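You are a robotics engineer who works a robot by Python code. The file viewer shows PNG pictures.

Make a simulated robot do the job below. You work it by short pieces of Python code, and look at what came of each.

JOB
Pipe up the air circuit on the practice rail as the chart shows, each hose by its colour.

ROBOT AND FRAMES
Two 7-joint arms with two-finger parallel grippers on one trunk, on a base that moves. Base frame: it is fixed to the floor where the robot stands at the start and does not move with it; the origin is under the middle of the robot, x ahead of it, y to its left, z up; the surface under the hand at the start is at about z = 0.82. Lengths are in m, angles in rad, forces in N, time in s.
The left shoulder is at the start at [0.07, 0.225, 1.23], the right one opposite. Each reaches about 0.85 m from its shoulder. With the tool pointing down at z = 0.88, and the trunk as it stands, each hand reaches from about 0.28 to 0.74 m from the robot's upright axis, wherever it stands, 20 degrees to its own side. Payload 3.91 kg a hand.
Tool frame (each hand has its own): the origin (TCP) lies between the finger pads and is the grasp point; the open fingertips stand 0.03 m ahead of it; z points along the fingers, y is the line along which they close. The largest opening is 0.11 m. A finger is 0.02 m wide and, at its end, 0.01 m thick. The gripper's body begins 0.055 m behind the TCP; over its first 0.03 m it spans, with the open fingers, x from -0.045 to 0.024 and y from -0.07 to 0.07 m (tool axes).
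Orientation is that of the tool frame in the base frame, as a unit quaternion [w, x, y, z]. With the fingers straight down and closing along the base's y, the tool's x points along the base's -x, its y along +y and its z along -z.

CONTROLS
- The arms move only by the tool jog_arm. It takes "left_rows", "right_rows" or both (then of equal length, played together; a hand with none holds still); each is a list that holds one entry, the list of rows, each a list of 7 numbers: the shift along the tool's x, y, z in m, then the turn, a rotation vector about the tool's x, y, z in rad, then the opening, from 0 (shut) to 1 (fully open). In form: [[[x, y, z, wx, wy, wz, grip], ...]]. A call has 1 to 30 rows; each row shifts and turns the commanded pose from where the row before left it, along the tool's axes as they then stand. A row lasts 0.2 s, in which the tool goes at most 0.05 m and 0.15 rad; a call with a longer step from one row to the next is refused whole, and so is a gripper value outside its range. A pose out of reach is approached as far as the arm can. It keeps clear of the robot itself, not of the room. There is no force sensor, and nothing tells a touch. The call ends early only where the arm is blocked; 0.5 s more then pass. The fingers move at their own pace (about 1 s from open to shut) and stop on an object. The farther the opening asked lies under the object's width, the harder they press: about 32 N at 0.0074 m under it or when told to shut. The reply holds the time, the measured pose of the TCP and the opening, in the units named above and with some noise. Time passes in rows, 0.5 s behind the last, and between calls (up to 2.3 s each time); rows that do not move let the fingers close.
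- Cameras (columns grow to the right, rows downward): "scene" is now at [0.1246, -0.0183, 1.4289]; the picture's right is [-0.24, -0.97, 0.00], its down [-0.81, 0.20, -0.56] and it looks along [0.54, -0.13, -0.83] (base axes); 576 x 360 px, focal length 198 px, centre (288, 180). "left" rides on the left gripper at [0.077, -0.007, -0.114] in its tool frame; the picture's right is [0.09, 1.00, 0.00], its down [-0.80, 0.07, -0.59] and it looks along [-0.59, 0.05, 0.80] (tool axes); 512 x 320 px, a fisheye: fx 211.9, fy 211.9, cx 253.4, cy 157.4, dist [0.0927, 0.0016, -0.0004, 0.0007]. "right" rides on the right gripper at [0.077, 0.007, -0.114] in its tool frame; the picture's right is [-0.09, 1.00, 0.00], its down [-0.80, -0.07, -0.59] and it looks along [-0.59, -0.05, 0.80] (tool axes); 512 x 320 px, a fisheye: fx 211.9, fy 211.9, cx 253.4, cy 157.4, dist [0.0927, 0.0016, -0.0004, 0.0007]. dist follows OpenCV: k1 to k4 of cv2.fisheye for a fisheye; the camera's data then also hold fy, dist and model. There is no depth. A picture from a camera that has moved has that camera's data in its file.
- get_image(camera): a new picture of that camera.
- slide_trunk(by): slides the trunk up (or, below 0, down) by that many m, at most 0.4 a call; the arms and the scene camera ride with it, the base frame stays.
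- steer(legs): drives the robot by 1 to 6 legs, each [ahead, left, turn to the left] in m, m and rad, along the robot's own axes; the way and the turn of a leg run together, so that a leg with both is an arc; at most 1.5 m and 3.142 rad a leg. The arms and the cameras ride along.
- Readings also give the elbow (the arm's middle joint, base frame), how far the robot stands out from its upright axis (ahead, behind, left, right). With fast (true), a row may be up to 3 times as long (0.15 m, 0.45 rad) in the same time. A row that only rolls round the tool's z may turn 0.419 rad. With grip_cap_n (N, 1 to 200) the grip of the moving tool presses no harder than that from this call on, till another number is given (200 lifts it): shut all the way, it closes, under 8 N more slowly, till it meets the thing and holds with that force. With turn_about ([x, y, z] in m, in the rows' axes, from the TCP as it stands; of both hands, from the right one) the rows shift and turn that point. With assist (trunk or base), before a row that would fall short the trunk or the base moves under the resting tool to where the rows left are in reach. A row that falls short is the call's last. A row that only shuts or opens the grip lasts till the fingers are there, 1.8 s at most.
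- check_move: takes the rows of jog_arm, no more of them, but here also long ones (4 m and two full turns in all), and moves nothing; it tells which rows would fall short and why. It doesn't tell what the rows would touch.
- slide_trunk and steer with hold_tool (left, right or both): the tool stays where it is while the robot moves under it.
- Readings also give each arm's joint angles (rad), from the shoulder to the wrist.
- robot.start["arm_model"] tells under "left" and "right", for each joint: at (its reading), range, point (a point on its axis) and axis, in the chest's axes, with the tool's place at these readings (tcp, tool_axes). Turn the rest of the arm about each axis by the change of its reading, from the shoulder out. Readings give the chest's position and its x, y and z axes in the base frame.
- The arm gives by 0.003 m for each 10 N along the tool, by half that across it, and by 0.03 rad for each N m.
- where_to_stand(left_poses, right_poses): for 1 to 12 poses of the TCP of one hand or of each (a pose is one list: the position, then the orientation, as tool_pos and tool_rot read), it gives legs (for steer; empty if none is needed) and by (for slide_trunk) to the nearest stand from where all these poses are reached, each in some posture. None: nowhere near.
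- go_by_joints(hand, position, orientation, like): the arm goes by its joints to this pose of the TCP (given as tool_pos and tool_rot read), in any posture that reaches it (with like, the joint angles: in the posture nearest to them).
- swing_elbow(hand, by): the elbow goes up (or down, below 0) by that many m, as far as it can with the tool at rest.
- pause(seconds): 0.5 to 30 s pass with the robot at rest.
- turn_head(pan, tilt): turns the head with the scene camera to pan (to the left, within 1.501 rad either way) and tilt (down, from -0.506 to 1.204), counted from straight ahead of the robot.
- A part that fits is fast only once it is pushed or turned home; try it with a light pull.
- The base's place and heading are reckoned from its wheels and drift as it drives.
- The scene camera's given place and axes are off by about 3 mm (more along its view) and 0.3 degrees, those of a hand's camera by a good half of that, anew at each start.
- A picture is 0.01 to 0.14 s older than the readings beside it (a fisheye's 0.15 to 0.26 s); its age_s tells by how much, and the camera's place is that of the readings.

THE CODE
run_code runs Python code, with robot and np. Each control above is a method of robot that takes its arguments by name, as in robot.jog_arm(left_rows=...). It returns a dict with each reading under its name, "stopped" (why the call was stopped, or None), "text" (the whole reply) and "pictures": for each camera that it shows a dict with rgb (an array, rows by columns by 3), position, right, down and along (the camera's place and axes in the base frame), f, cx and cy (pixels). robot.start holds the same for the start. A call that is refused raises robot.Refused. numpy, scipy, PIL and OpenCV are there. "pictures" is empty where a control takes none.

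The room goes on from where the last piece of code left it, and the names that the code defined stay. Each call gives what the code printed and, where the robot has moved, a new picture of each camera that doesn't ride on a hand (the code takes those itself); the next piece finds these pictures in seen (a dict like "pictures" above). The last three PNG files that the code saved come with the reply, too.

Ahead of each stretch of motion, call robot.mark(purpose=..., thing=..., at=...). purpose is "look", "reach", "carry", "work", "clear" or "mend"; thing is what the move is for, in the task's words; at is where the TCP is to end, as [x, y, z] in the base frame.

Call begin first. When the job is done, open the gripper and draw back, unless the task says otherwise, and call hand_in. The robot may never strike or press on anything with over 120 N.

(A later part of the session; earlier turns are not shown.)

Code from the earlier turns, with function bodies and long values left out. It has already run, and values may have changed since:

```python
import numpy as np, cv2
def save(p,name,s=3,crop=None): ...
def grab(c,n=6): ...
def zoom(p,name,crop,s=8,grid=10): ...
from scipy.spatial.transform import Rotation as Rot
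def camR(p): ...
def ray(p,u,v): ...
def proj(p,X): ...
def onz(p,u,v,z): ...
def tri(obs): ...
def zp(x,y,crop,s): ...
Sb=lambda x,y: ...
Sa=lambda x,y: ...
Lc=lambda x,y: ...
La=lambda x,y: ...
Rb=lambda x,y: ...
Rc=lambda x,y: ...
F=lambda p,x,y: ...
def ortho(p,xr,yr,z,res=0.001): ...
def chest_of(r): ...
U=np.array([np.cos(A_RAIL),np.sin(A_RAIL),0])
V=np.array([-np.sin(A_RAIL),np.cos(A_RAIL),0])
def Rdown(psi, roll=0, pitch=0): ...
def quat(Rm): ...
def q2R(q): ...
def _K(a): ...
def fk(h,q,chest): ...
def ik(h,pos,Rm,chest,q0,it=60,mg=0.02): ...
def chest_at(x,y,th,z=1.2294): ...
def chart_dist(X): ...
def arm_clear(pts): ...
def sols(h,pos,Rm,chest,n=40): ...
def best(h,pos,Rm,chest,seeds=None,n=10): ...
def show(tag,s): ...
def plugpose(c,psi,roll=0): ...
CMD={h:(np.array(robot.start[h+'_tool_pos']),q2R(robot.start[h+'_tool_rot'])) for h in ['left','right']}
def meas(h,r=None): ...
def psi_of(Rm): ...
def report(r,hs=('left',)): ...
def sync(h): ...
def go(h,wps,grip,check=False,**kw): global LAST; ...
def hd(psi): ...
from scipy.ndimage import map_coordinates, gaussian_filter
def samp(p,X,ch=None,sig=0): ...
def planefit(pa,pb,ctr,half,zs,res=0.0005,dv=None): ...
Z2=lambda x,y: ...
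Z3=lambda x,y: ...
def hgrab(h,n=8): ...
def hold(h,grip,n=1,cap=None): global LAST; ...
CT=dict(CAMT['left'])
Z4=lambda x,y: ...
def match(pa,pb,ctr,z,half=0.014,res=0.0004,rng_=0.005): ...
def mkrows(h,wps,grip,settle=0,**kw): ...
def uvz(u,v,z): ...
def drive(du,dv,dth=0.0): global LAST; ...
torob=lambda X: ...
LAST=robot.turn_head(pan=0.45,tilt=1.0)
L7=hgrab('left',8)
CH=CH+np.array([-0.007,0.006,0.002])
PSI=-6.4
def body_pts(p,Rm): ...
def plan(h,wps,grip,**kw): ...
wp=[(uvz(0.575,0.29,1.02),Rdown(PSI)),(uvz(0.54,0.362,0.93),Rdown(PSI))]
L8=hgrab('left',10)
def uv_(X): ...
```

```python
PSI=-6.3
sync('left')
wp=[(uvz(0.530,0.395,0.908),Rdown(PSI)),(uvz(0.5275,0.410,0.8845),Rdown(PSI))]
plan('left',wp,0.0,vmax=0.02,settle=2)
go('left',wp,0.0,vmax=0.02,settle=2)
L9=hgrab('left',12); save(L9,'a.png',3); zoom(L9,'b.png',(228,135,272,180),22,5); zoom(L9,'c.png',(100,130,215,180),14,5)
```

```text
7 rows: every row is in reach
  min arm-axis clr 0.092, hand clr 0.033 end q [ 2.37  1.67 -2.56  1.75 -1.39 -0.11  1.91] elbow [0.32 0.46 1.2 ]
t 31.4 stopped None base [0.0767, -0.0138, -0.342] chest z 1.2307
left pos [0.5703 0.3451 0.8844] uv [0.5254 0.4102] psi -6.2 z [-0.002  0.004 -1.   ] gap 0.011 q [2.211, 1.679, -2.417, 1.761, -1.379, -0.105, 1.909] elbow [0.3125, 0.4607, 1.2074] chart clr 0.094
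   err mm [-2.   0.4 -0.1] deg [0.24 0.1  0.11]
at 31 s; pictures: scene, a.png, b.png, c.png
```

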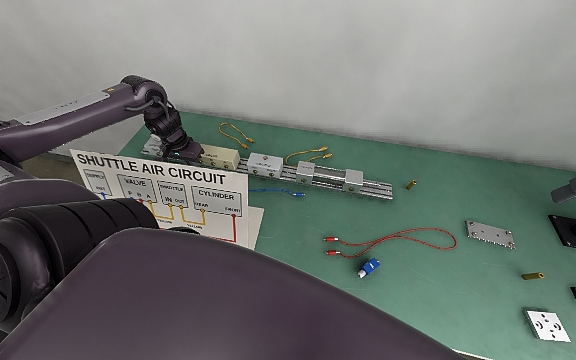

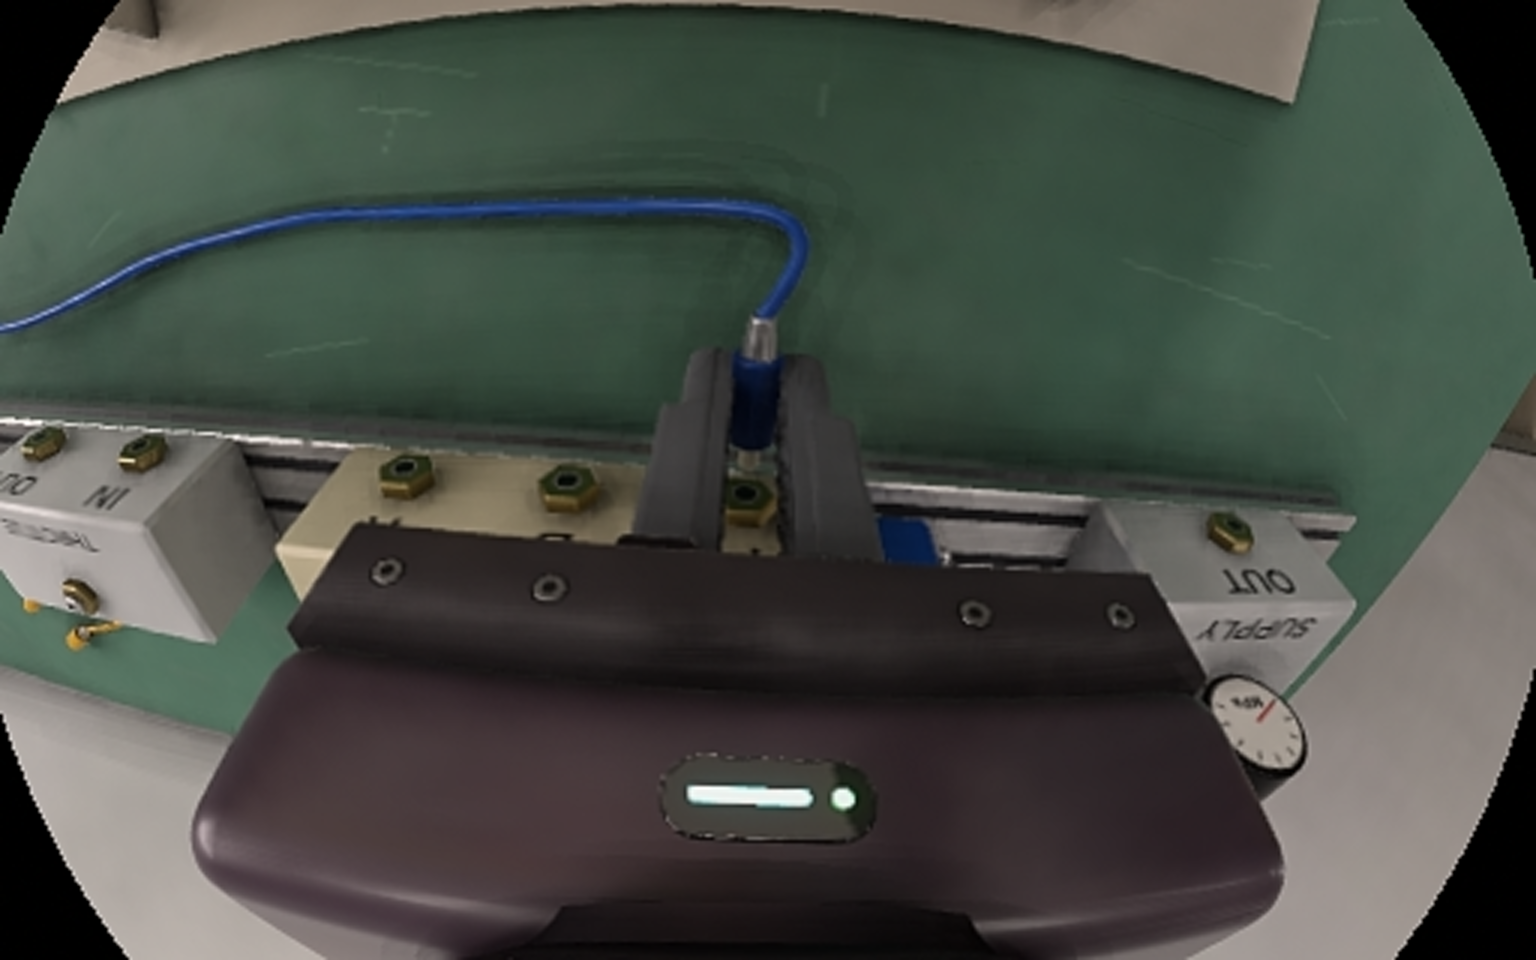

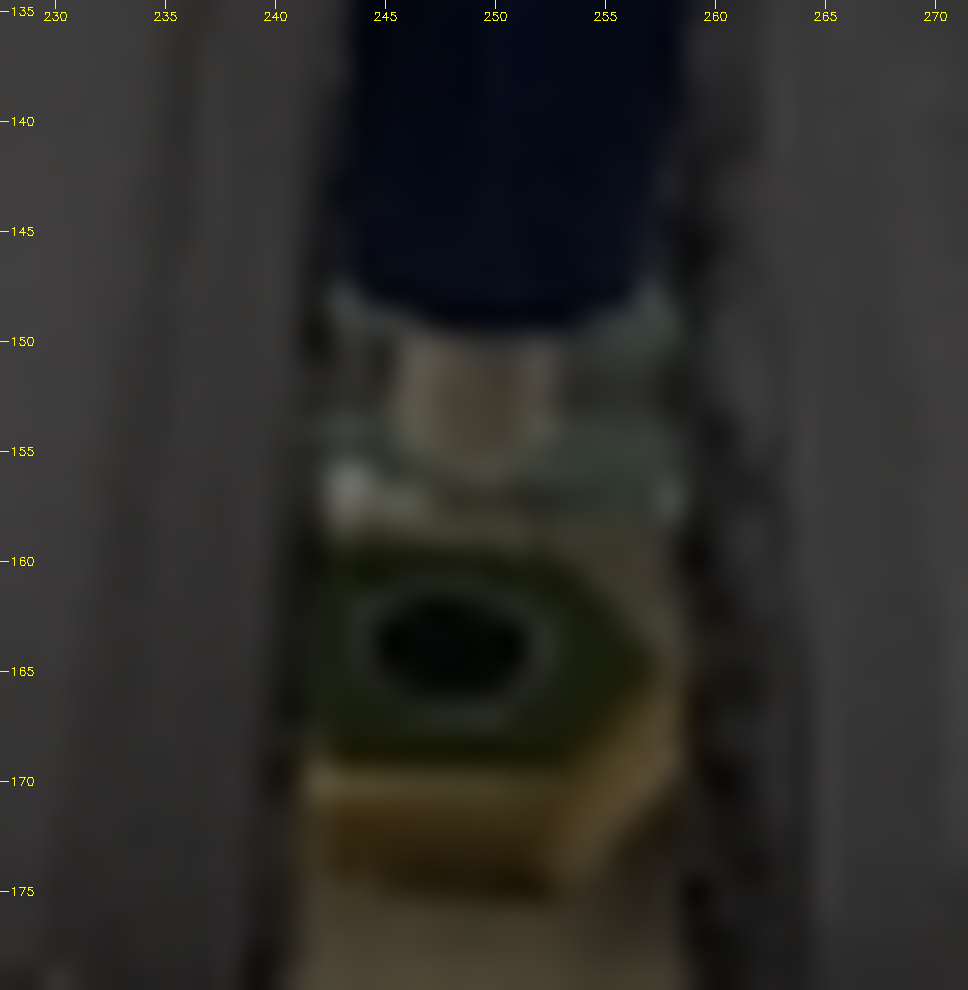

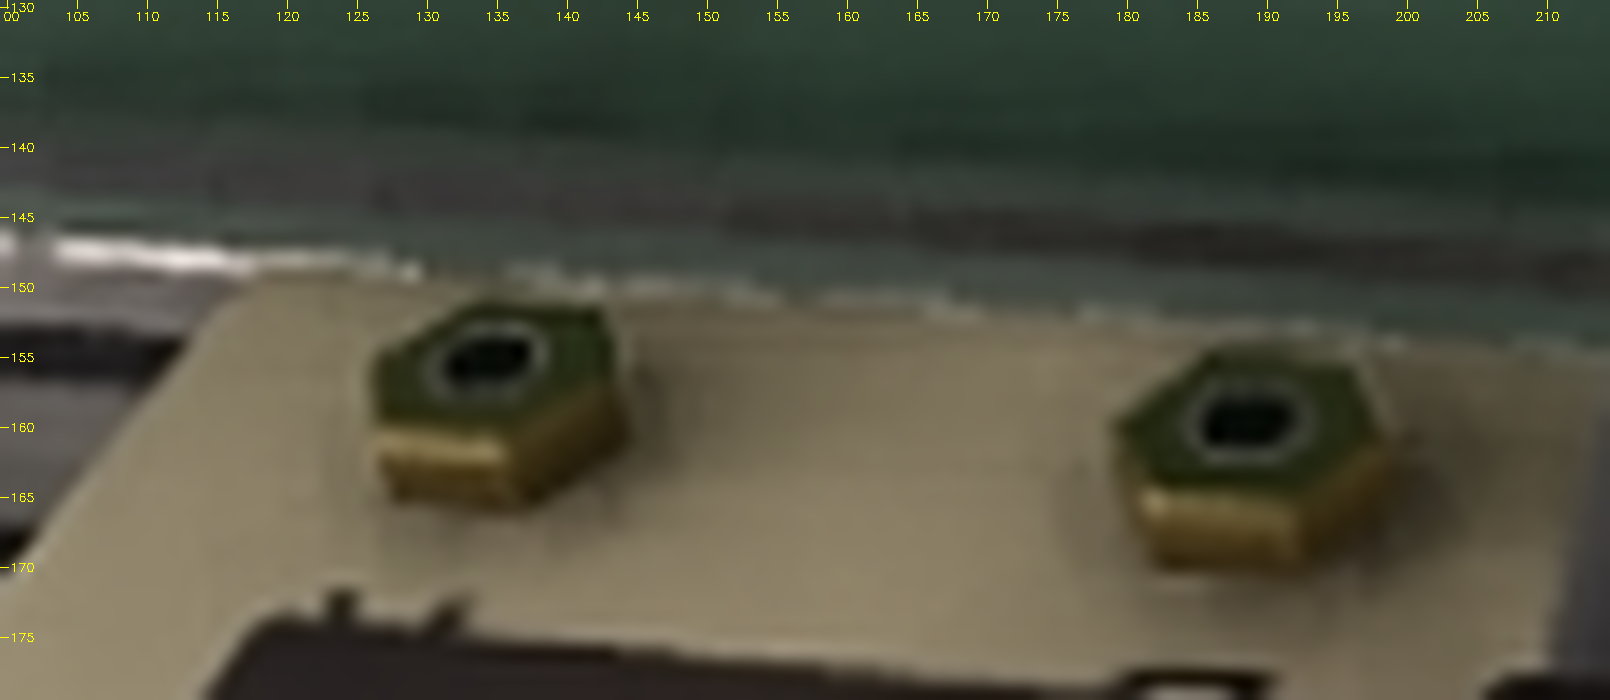

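```python
def hole(p,u,v,rx=4.2,ry=3.0):
    g=p['rgb'].astype(np.float32).mean(2)
    for it in range(6):
        du,dv=np.meshgrid(np.arange(-rx,rx+.01,.2),np.arange(-ry,ry+.01,.2)); m=(du/rx)**2+(dv/ry)**2<=1
        s=map_coordinates(g,[v+dv,u+du],order=3); lo=np.percentile(s[m],5); hi=np.percentile(s[m],75)
        w=np.clip((lo+0.7*(hi-lo)-s),0,None)*m; u+=(w*du).sum()/w.sum(); v+=(w*dv).sum()/w.sum()
    return u,v
H8={'V3':hole(L8,299.6,127.9,4,2.2),'V1':hole(L8,197.3,120.4,4,2.2)}
H9={'V3':hole(L9,248,163.9,4.5,3.2),'V2':hole(L9,188.4,159.5,4.3,3),'V1':hole(L9,134.4,155.2,4,2.8),'TIN':hole(L9,47,148.5,3,2.4),'SUP':hole(L9,410.7,174.7,3.3,2.5)}
print(H8,H9)
for k in ['V3','V1']:
    X,e=tri([(L8,)+H8[k],(L9,)+H9[k]]); print(k,uv_(X),e)
for z in [0.858,0.860,0.862]:
    Xs={k:onz(L9,*H9[k],z) for k in H9}; print(z,{k:uv_(x).round(4).tolist() for k,x in Xs.items()},np.linalg.norm(Xs['V3']-Xs['V1']),np.linalg.norm(Xs['V3']-Xs['V2']))
    print('    P in tool',L9['tR'].T@(Xs['V3']-L9['tp']))
for pa,pb in [(L8,L9),(L7,L9),(L7,L8)]:
  for z in [0.820]:
    o=[]
    for px in [(315,348),(395,115),(1230,300),(1330,395),(105,230),(400,66)]:
        c=onz(*F(L9,*px),z); d,s=match(pa,pb,c[:2],z); o.append((uv_(c)[:2].round(3).tolist(),(uv_(np.r_[d,0])[:2]*1000).round(1).tolist(),round(float(s),2)))
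    print(o)
print('tip',[onz(CT,249.0,156.3,z) for z in (0.020,0.022,0.024)])
```

```text
{'V3': (np.float64(299.8689493421459), np.float64(128.00223513398524)), 'V1': (np.float64(197.29121636058397), np.float64(120.3271467501221))} {'V3': (np.float64(247.9780363959718), np.float64(163.97415688775595)), 'V2': (np.float64(188.53023059097174), np.float64(159.681087459665)), 'V1': (np.float64(134.4092017829531), np.float64(155.2681994722233)), 'TIN': (np.float64(45.94732844514019), np.float64(148.00829066660552)), 'SUP': (np.float64(411.0344243412784), np.float64(174.57028153940144))}
V3 [0.5608 0.4124 0.8558] [[0.4, 0.6], [-0.4, -0.5]]
V1 [0.5618 0.3089 0.8557] [[0.3, 0.5], [-0.3, -0.4]]
0.858 {'V3': [0.5596, 0.4126, 0.858], 'V2': [0.5602, 0.3614, 0.858], 'V1': [0.5605, 0.3106, 0.858], 'TIN': [0.5617, 0.2, 0.858], 'SUP': [0.558, 0.5816, 0.858]} 0.102054776625507 0.05123842552998007
    P in tool [-0.0343  0.0019  0.0263]
0.86 {'V3': [0.5581, 0.4125, 0.86], 'V2': [0.5586, 0.362, 0.86], 'V1': [0.5589, 0.3119, 0.86], 'TIN': [0.5601, 0.2029, 0.86], 'SUP': [0.5564, 0.5791, 0.86]} 0.10061849389562681 0.050517314102094486
    P in tool [-0.0327  0.0019  0.0243]
0.862 {'V3': [0.5565, 0.4124, 0.862], 'V2': [0.5571, 0.3626, 0.862], 'V1': [0.5573, 0.3132, 0.862], 'TIN': [0.5585, 0.2058, 0.862], 'SUP': [0.5549, 0.5767, 0.862]} 0.09918221116574667 0.04979620267420897
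    P in tool [-0.0311  0.0018  0.0223]
[([0.542, 0.26], [1.2, -4.9], 0.83), ([0.466, 0.305], [-0.0, 1.8], 0.93), ([0.492, 0.568], [-0.1, 2.6], 0.92), ([0.519, 0.639], [-0.5, 2.2], 0.78), ([0.496, 0.175], [-1.1, 4.5], 0.48), ([0.453, 0.308], [-0.0, 1.8], 0.13)]
[([0.542, 0.26], [1.5, -0.8], 0.78), ([0.466, 0.305], [-3.3, 2.6], 0.09), ([0.492, 0.568], [0.5, -2.6], 0.76), ([0.519, 0.639], [0.5, 0.7], 0.69), ([0.496, 0.175], [-1.6, 4.8], 0.3), ([0.453, 0.308], [4.6, 4.0], 0.04)]
[([0.542, 0.26], [1.0, 0.3], 0.71), ([0.466, 0.305], [2.2, -3.2], 0.11), ([0.492, 0.568], [1.0, -0.1], 0.77), ([0.519, 0.639], [0.8, -1.7], 0.68), ([0.496, 0.175], [-1.7, 2.8], 0.64), ([0.453, 0.308], [-4.9, -1.2], 0.16)]
tip [array([-0.0199,  0.    ,  0.02  ]), array([-0.0214,  0.0001,  0.022 ]), array([-0.0229,  0.0002,  0.024 ])]
at 31 s; pictures: none, as the robot has not moved
```

```python
def rel(h,d,grip=0.0,vmax=0.005,settle=2,rot=None,**kw):
    p,Rm=CMD[h]; R2=Rm if rot is None else Rm@Rot.from_rotvec(rot).as_matrix()
    return go(h,[(p+Rm@np.array(d),R2)],grip,vmax=vmax,settle=settle,ease=False,**kw)
robot.mark(purpose='work',thing='blue hose into valve P',at=[float(x) for x in uvz(0.546,0.412,0.8845)])
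sync('left')
rel('left',[-0.0075,0.0018,-0.0002])
L10=hgrab('left',12); zoom(L10,'b.png',(228,135,272,180),22,5)
def ports_in_tool(p,pa,pb,spacing,CTx=None):
    CTx=CTx or CT
    a=onz(CTx,*pa,0.024); b=onz(CTx,*pb,0.024); s=spacing/np.linalg.norm(a-b); o=CTx['position']
    return o+(a-o)*s,o+(b-o)*s
hB=hole(L10,188,151,4.3,3); hA=hole(L10,132,147,4,2.8); print(hB,hA)
b,a=ports_in_tool(L10,hB,hA,0.05); print(b,a,'P',2*b-a, proj(CT,2*b-a))
```

```text
t 32.3 stopped None base [0.0767, -0.0138, -0.342] chest z 1.2307
left pos [0.5785 0.3477 0.8858] uv [0.5333 0.4138] psi -6.2 z [-0.004  0.004 -1.   ] gap 0.011 q [2.203, 1.641, -2.428, 1.733, -1.354, -0.079, 1.911] elbow [0.3194, 0.4587, 1.2103] chart clr 0.099
   err mm [0.5 1.6 1.2] deg [0.01 0.11 0.  ]
(np.float64(186.70552470901188), np.float64(151.56945337608445)) (np.float64(131.41494244773966), np.float64(147.59728937005235))
[-0.0233 -0.0511  0.025 ] [-0.0231 -0.1011  0.025 ] P [-0.0234 -0.0011  0.025 ] [247.4572 155.9724]
at 32 s; pictures: scene, b.png
```

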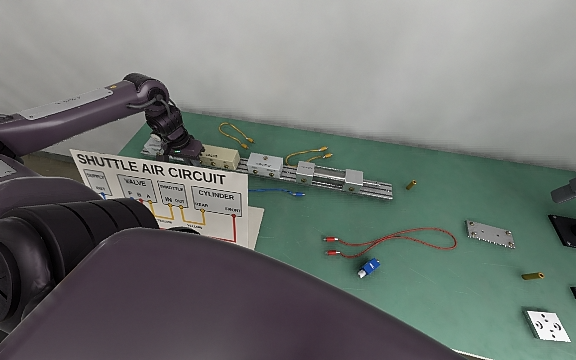

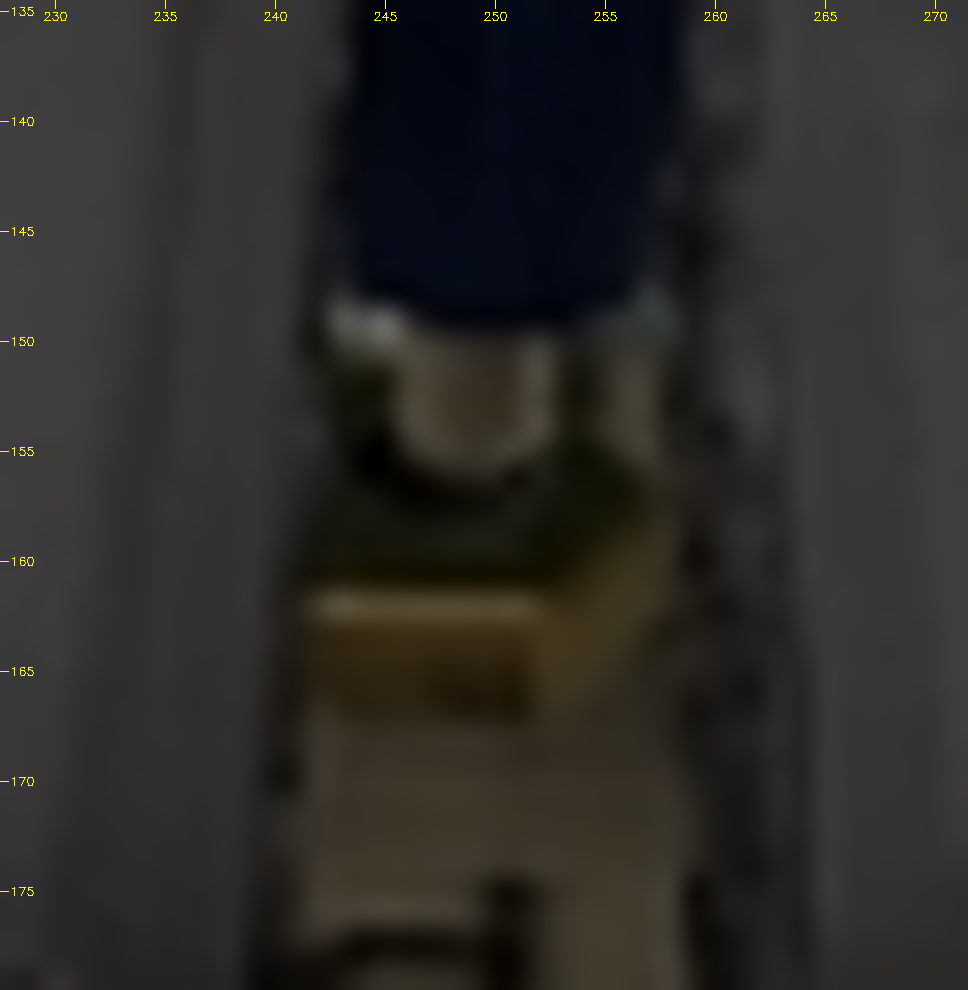

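```python
def port_check(name=None):
    p=hgrab('left',12)
    if name: zoom(p,name,(228,125,272,170),22,5)
    return p
p,Rm=CMD['left']
go('left',[(p+Rm@np.array([-0.0005,-0.0011,0.0009]),Rm),(p+Rm@np.array([-0.005,-0.0011,0.0009]),Rm)],0.0,vmax=0.002,ease=False,settle=2)
L11=port_check('b.png')
hB=hole(L11,187,146.5,4.3,3); hA=hole(L11,131,143,4,2.8); print(hB,hA)
b,a=ports_in_tool(L11,hB,hA,0.05); print(b,a,'P',2*b-a, proj(CT,2*b-a))
```

```text
t 33.6 stopped None base [0.0766, -0.0138, -0.342] chest z 1.2306
left pos [0.5816 0.3441 0.8834] uv [0.5368 0.4105] psi -6.2 z [-0.01   0.003 -1.   ] gap 0.011 q [2.192, 1.616, -2.436, 1.721, -1.339, -0.061, 1.916] elbow [0.325, 0.4568, 1.2162] chart clr 0.101
   err mm [-1.2 -0.4 -0.3] deg [-0.09  0.46  0.  ]
(np.float64(186.97998579303092), np.float64(149.5803874704274)) (np.float64(130.7158895421527), np.float64(145.73186012523573))
[-0.02   -0.0501  0.0233] [-0.02   -0.1001  0.0233] P [-0.0201 -0.0001  0.0233] [248.9272 153.9435]
at 34 s; pictures: scene, b.png
```

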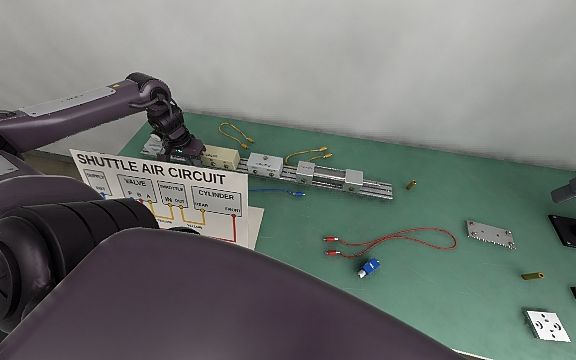

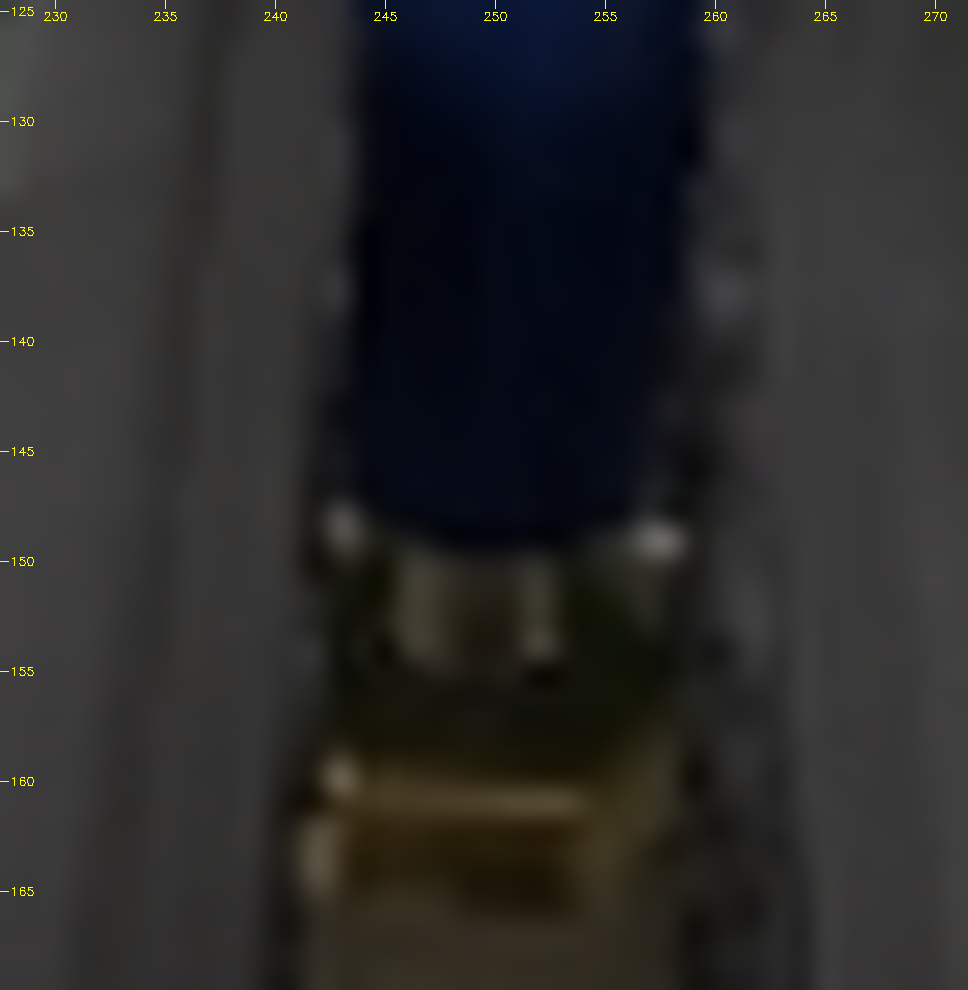

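```python
rel('left',[-0.006,0,0],vmax=0.003)
L12=port_check('b.png')
hB=hole(L12,187,144.5,4.3,3); hA=hole(L12,130.7,141,4,2.8); print(hB,hA)
b,a=ports_in_tool(L12,hB,hA,0.05); print(b,a,'P',2*b-a, proj(CT,2*b-a))
zoom(L12,'a.png',(110,95,290,180),9)
```

```text
t 34.7 stopped None base [0.0766, -0.0138, -0.342] chest z 1.2293
left pos [0.5846 0.3456 0.8838] uv [0.5396 0.4124] psi -6.2 z [-0.016  0.003 -1.   ] gap 0.011 q [2.182, 1.583, -2.443, 1.7, -1.325, -0.037, 1.923] elbow [0.3349, 0.453, 1.2221] chart clr 0.104
   err mm [-4.2  1.8  0.1] deg [-0.07  0.81  0.  ]
(np.float64(186.66686294000357), np.float64(146.43874815307038)) (np.float64(130.06237415703214), np.float64(142.43731495651673))
[-0.0174 -0.0503  0.0239] [-0.0171 -0.1003  0.0239] P [-0.0177 -0.0003  0.0239] [248.9637 151.0852]
at 35 s; pictures: scene, b.png, a.png
```

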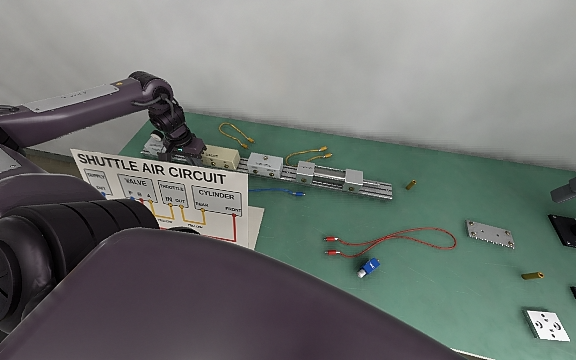

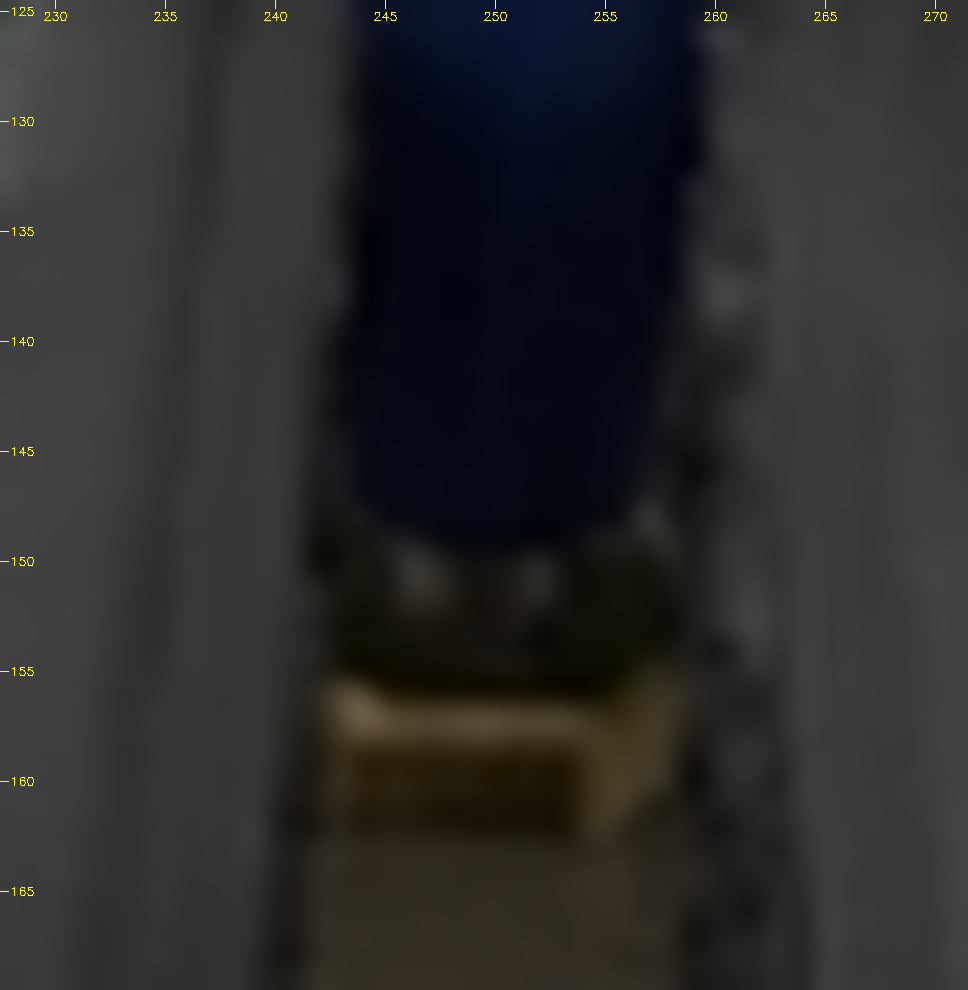

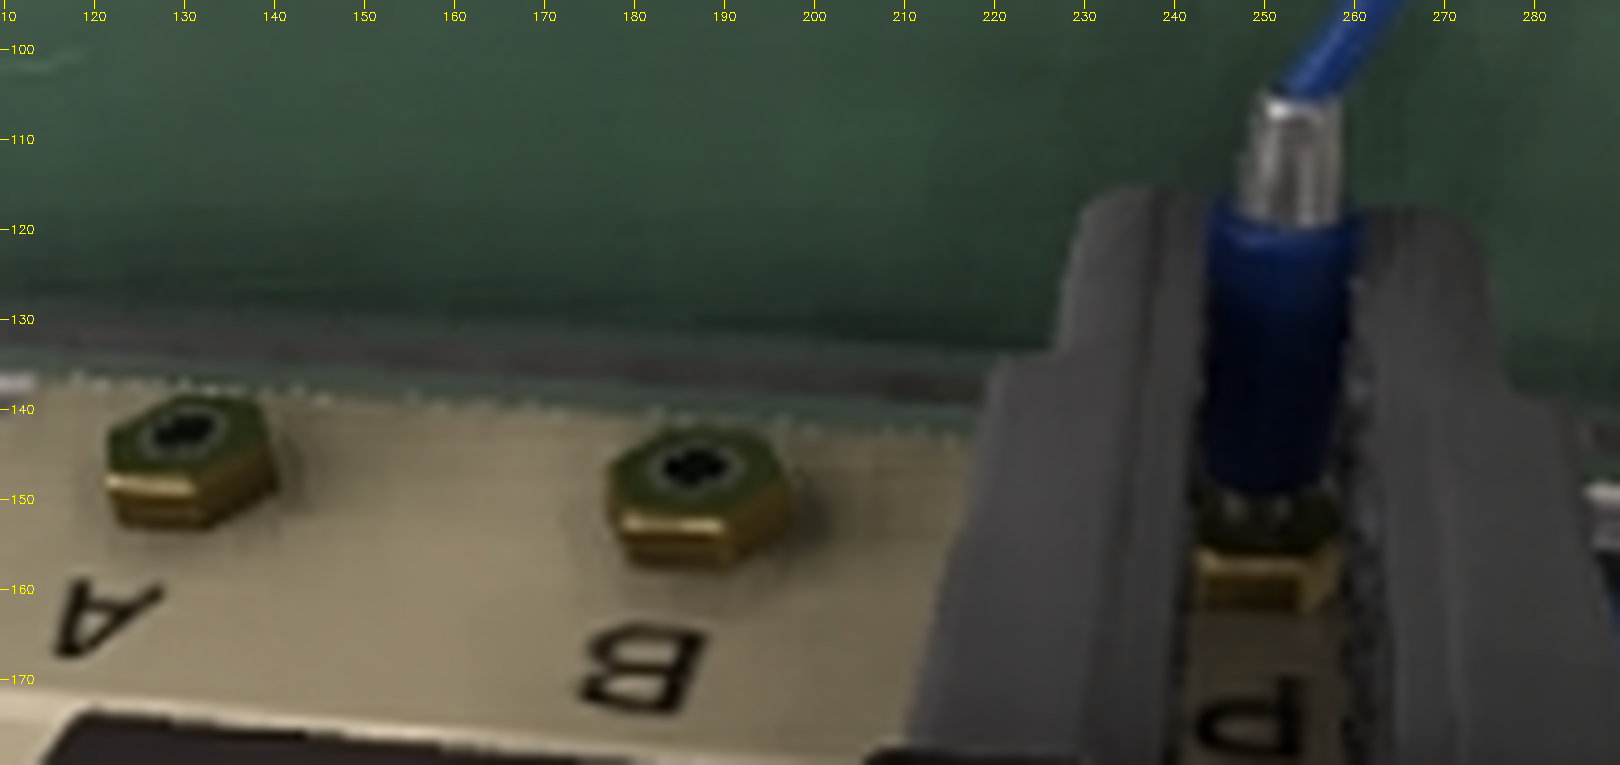

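```python
rel('left',[-0.009,0,0],vmax=0.003)
L13=port_check('b.png')
hB=hole(L13,186.5,142,4.3,3); hA=hole(L13,129.5,138.5,4,2.8); print(hB,hA)
b,a=ports_in_tool(L13,hB,hA,0.05); print(b,a,'P',2*b-a, proj(CT,2*b-a))
zoom(L13,'a.png',(110,95,290,180),9)
```

```text
t 36.0 stopped None base [0.0766, -0.0138, -0.342] chest z 1.231
left pos [0.5911 0.3422 0.8837] uv [0.5464 0.4098] psi -6.1 z [-0.024  0.003 -1.   ] gap 0.011 q [2.162, 1.539, -2.452, 1.67, -1.302, -0.003, 1.929] elbow [0.3469, 0.4499, 1.2315] chart clr 0.110
   err mm [-6.6 -0.6  0.1] deg [-0.05  1.26  0.12]
(np.float64(186.08951042947945), np.float64(140.61718016676525)) (np.float64(128.66564683561572), np.float64(137.03939329633764))
[-0.0119 -0.0502  0.0239] [-0.0118 -0.1002  0.0239] P [-0.012  -0.0002  0.0239] [249.5733 145.0785]
at 36 s; pictures: scene, b.png, a.png
```

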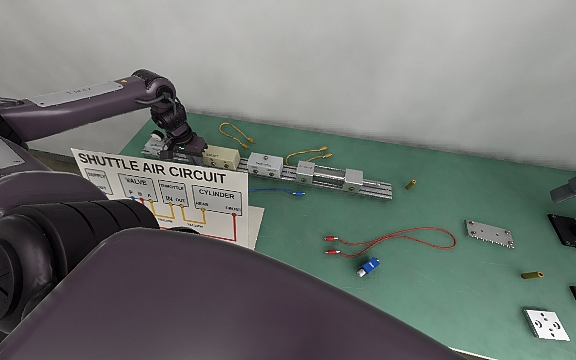

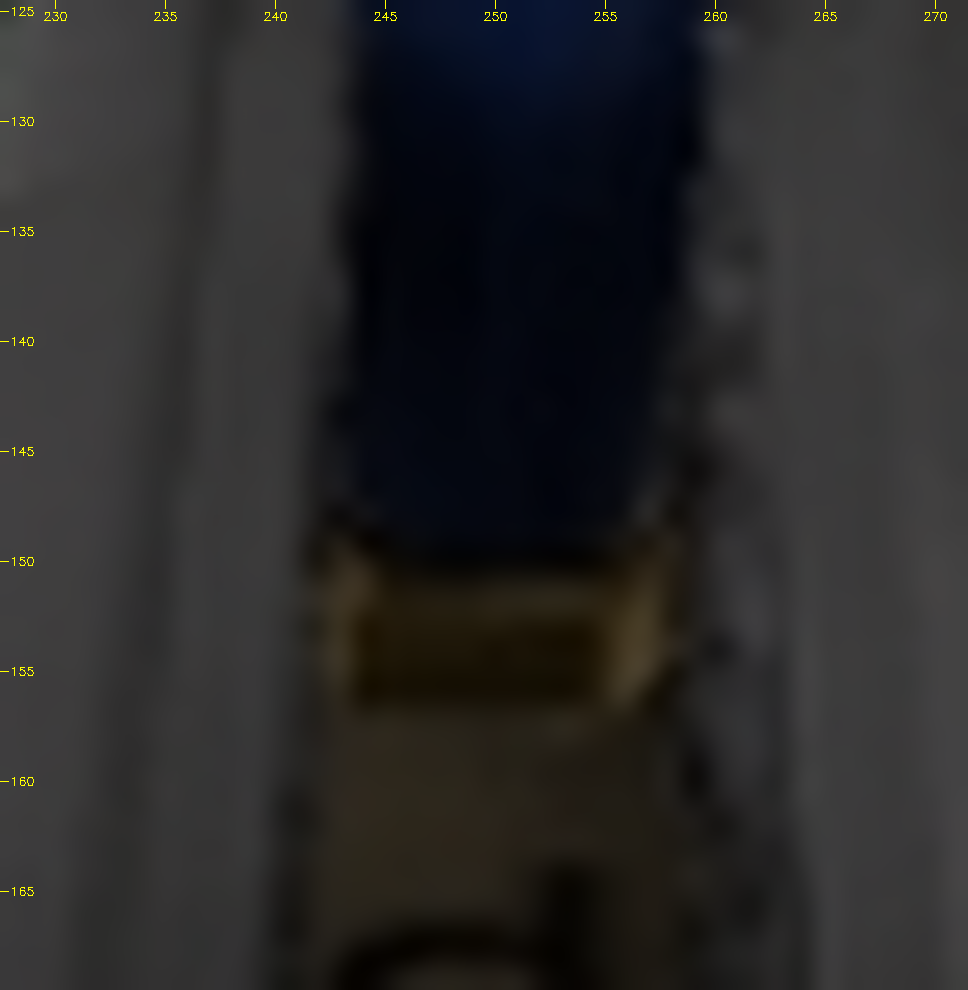

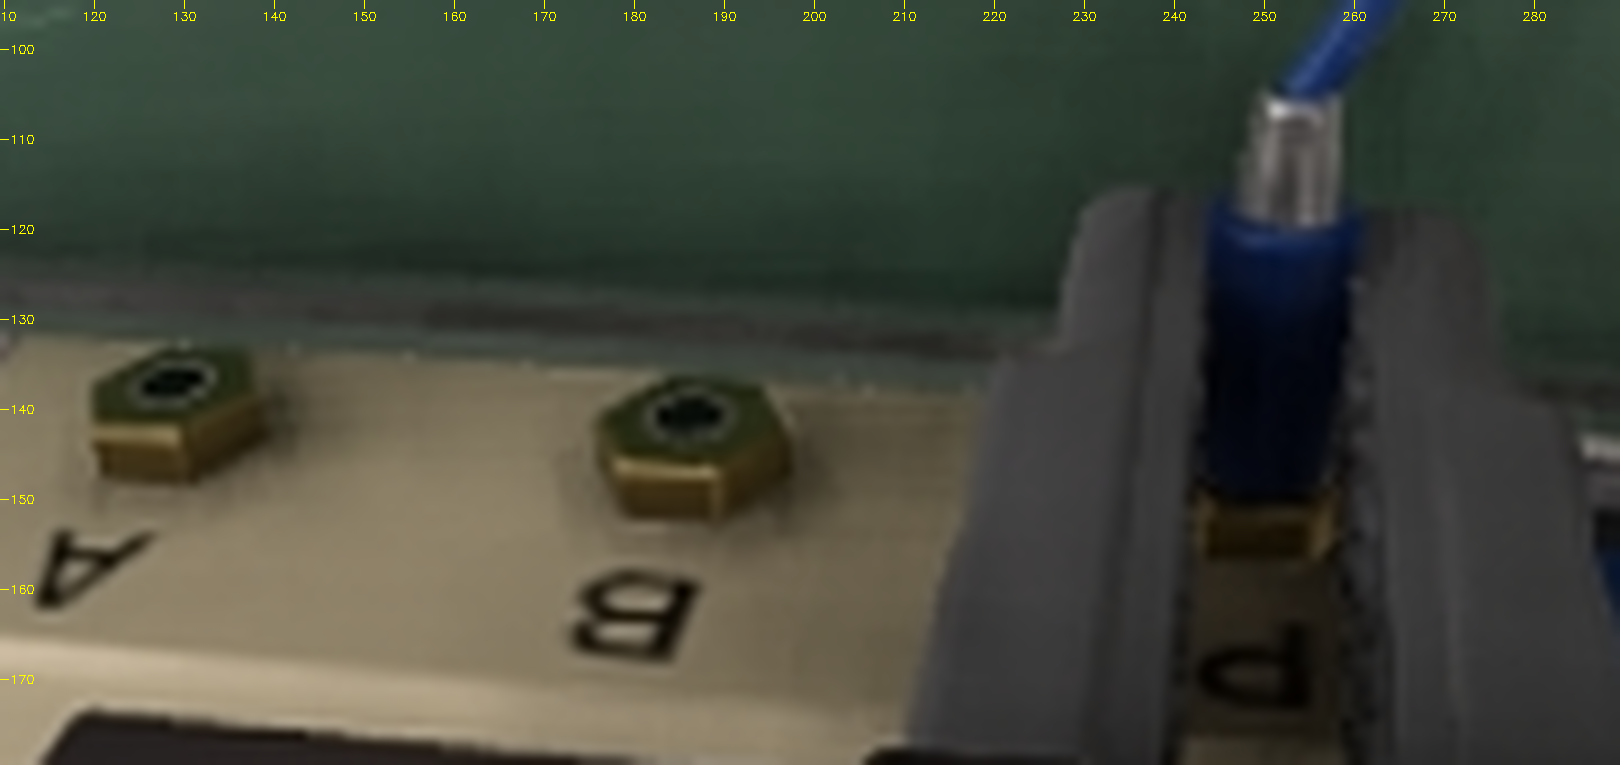

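```python
rel('left',[-0.004,0,0],vmax=0.004,settle=1)
L14=port_check()
hB=hole(L14,186,140.5,4.3,3); hA=hole(L14,128.6,137,4,2.8); b,a=ports_in_tool(L14,hB,hA,0.05); print('pressed',hB,'P',2*b-a)
rel('left',[0.0175,0,0],vmax=0.006,settle=2)
L15=port_check('b.png')
hB=hole(L15,186,141,4.3,3); hA=hole(L15,128.6,137.5,4,2.8); b,a=ports_in_tool(L15,hB,hA,0.05); print('pulled',hB,'P',2*b-a)
zoom(L15,'a.png',(110,95,290,180),9)
```

```text
t 36.7 stopped None base [0.0766, -0.0138, -0.342] chest z 1.2316
left pos [0.5912 0.3423 0.8838] uv [0.5465 0.4099] psi -6.2 z [-0.028  0.002 -1.   ] gap 0.011 q [2.155, 1.525, -2.454, 1.66, -1.299, 0.01, 1.929] elbow [0.3469, 0.4451, 1.2341] chart clr 0.112
   err mm [-10.5  -0.1   0.2] deg [-0.15  1.5  -0.  ]
pressed (np.float64(186.091612625838), np.float64(140.65209083916756)) P [-0.0122 -0.0003  0.0241]
t 38.0 stopped None base [0.077, -0.0139, -0.342] chest z 1.2313
left pos [0.589  0.3434 0.8836] uv [0.5442 0.4107] psi -6.1 z [ 0.006 -0.    -1.   ] gap 0.011 q [2.173, 1.611, -2.417, 1.717, -1.321, -0.063, 1.916] elbow [0.3301, 0.457, 1.2189] chart clr 0.102
   err mm [ 4.7 -0.9 -0.1] deg [-0.25 -0.45  0.11]
pulled (np.float64(186.06689539758025), np.float64(140.93620401076294)) P [-0.0127 -0.0003  0.0241]
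at 38 s; pictures: scene, b.png, a.png
```

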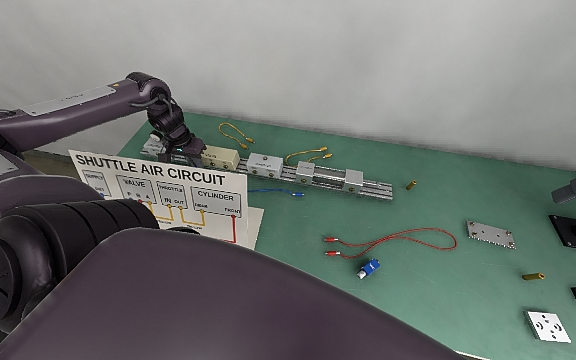

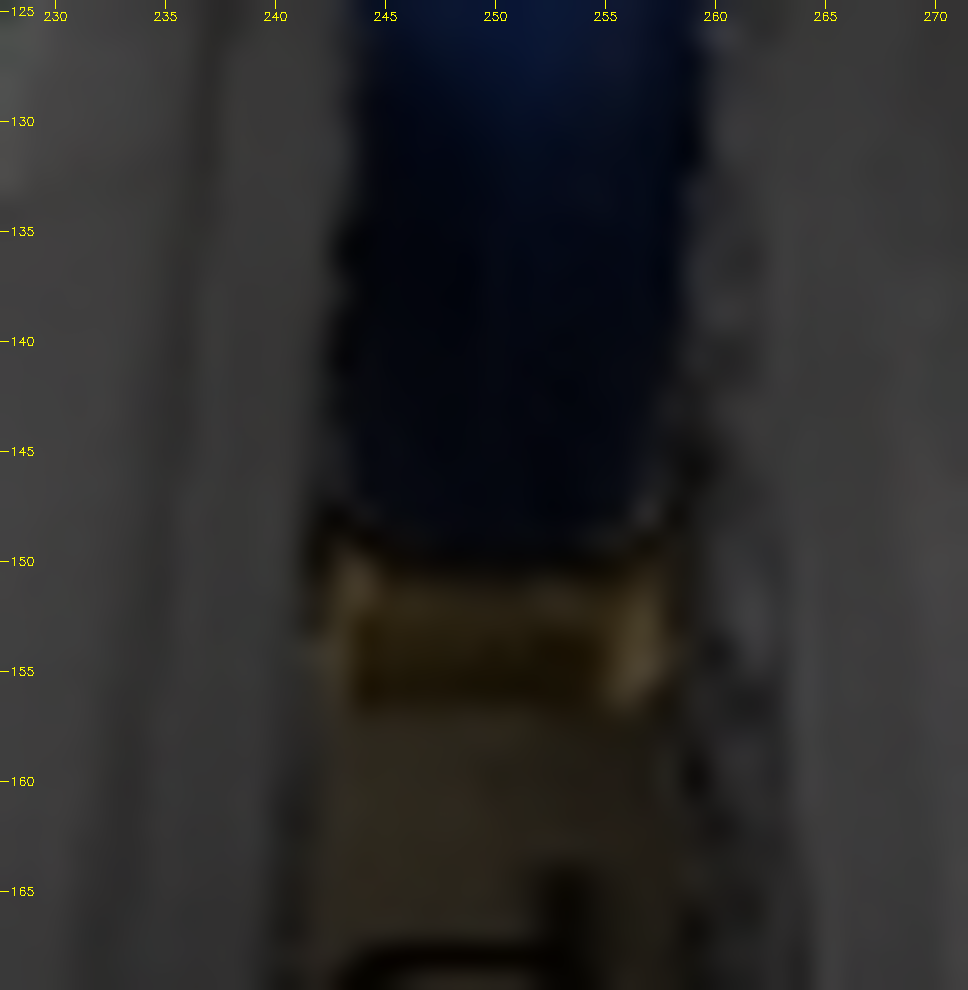

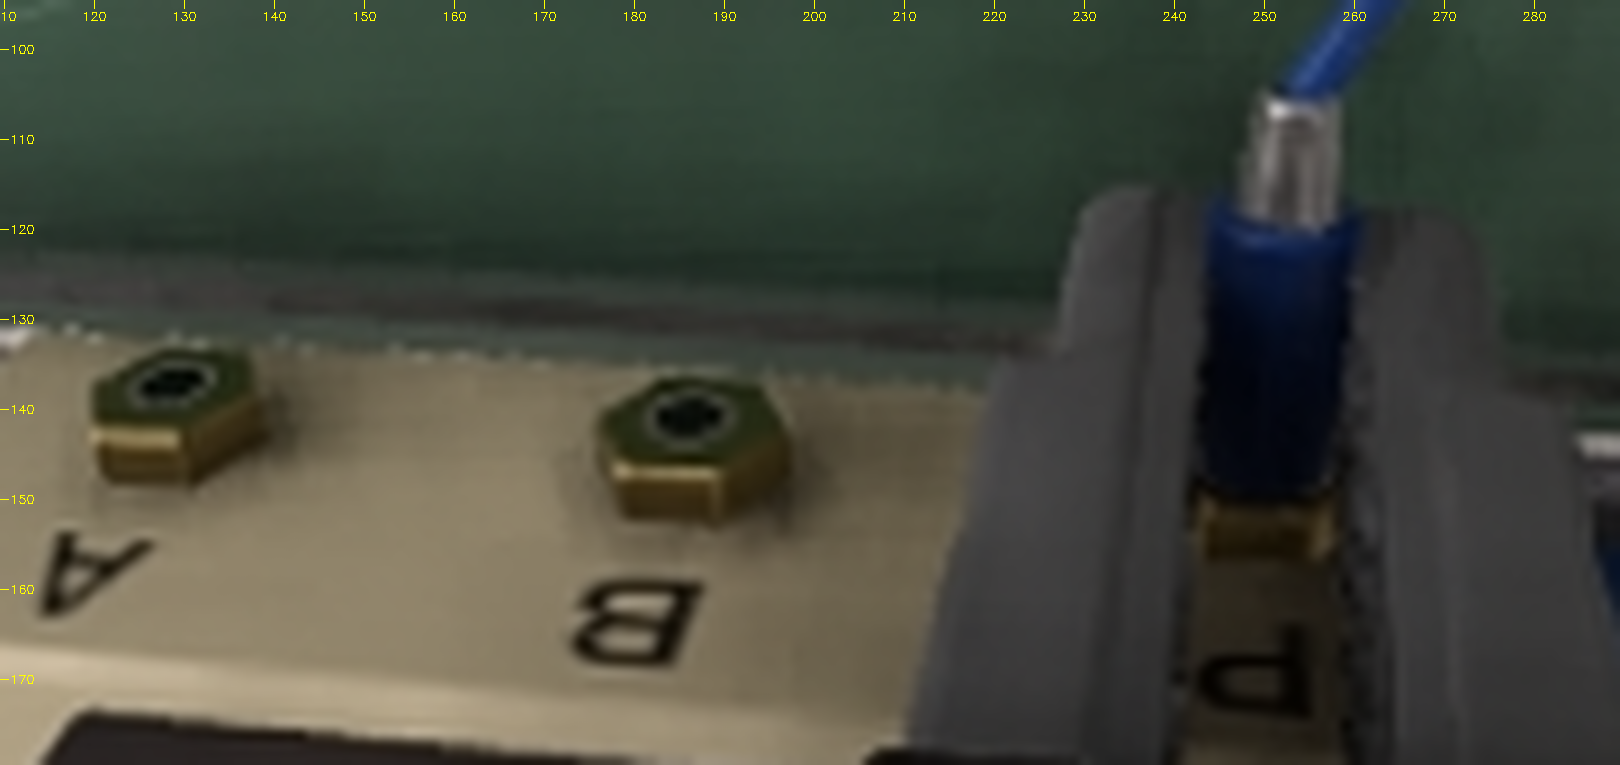

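```python
rel('left',[0.003,0,0],vmax=0.006,settle=2)
L16=port_check('b.png')
hB=hole(L16,186,141,4.3,3); hA=hole(L16,128.6,137.5,4,2.8); b,a=ports_in_tool(L16,hB,hA,0.05); print('pulled',hB,'P',2*b-a)
S5=grab('scene',2); zoom(S5,'a.png',(220,150,360,230),10)
```

```text
t 38.6 stopped None base [0.0767, -0.0138, -0.342] chest z 1.2314
left pos [0.5859 0.3456 0.8845] uv [0.5409 0.4125] psi -6.1 z [ 0.006 -0.002 -1.   ] gap 0.011 q [2.175, 1.625, -2.412, 1.726, -1.328, -0.07, 1.913] elbow [0.3289, 0.4549, 1.2173] chart clr 0.100
   err mm [4.6 1.  0.8] deg [-0.37 -0.44  0.11]
pulled (np.float64(186.34497450277692), np.float64(144.7211520131463)) P [-0.0165 -0.0005  0.0243]
at 39 s; pictures: scene, b.png, a.png
```

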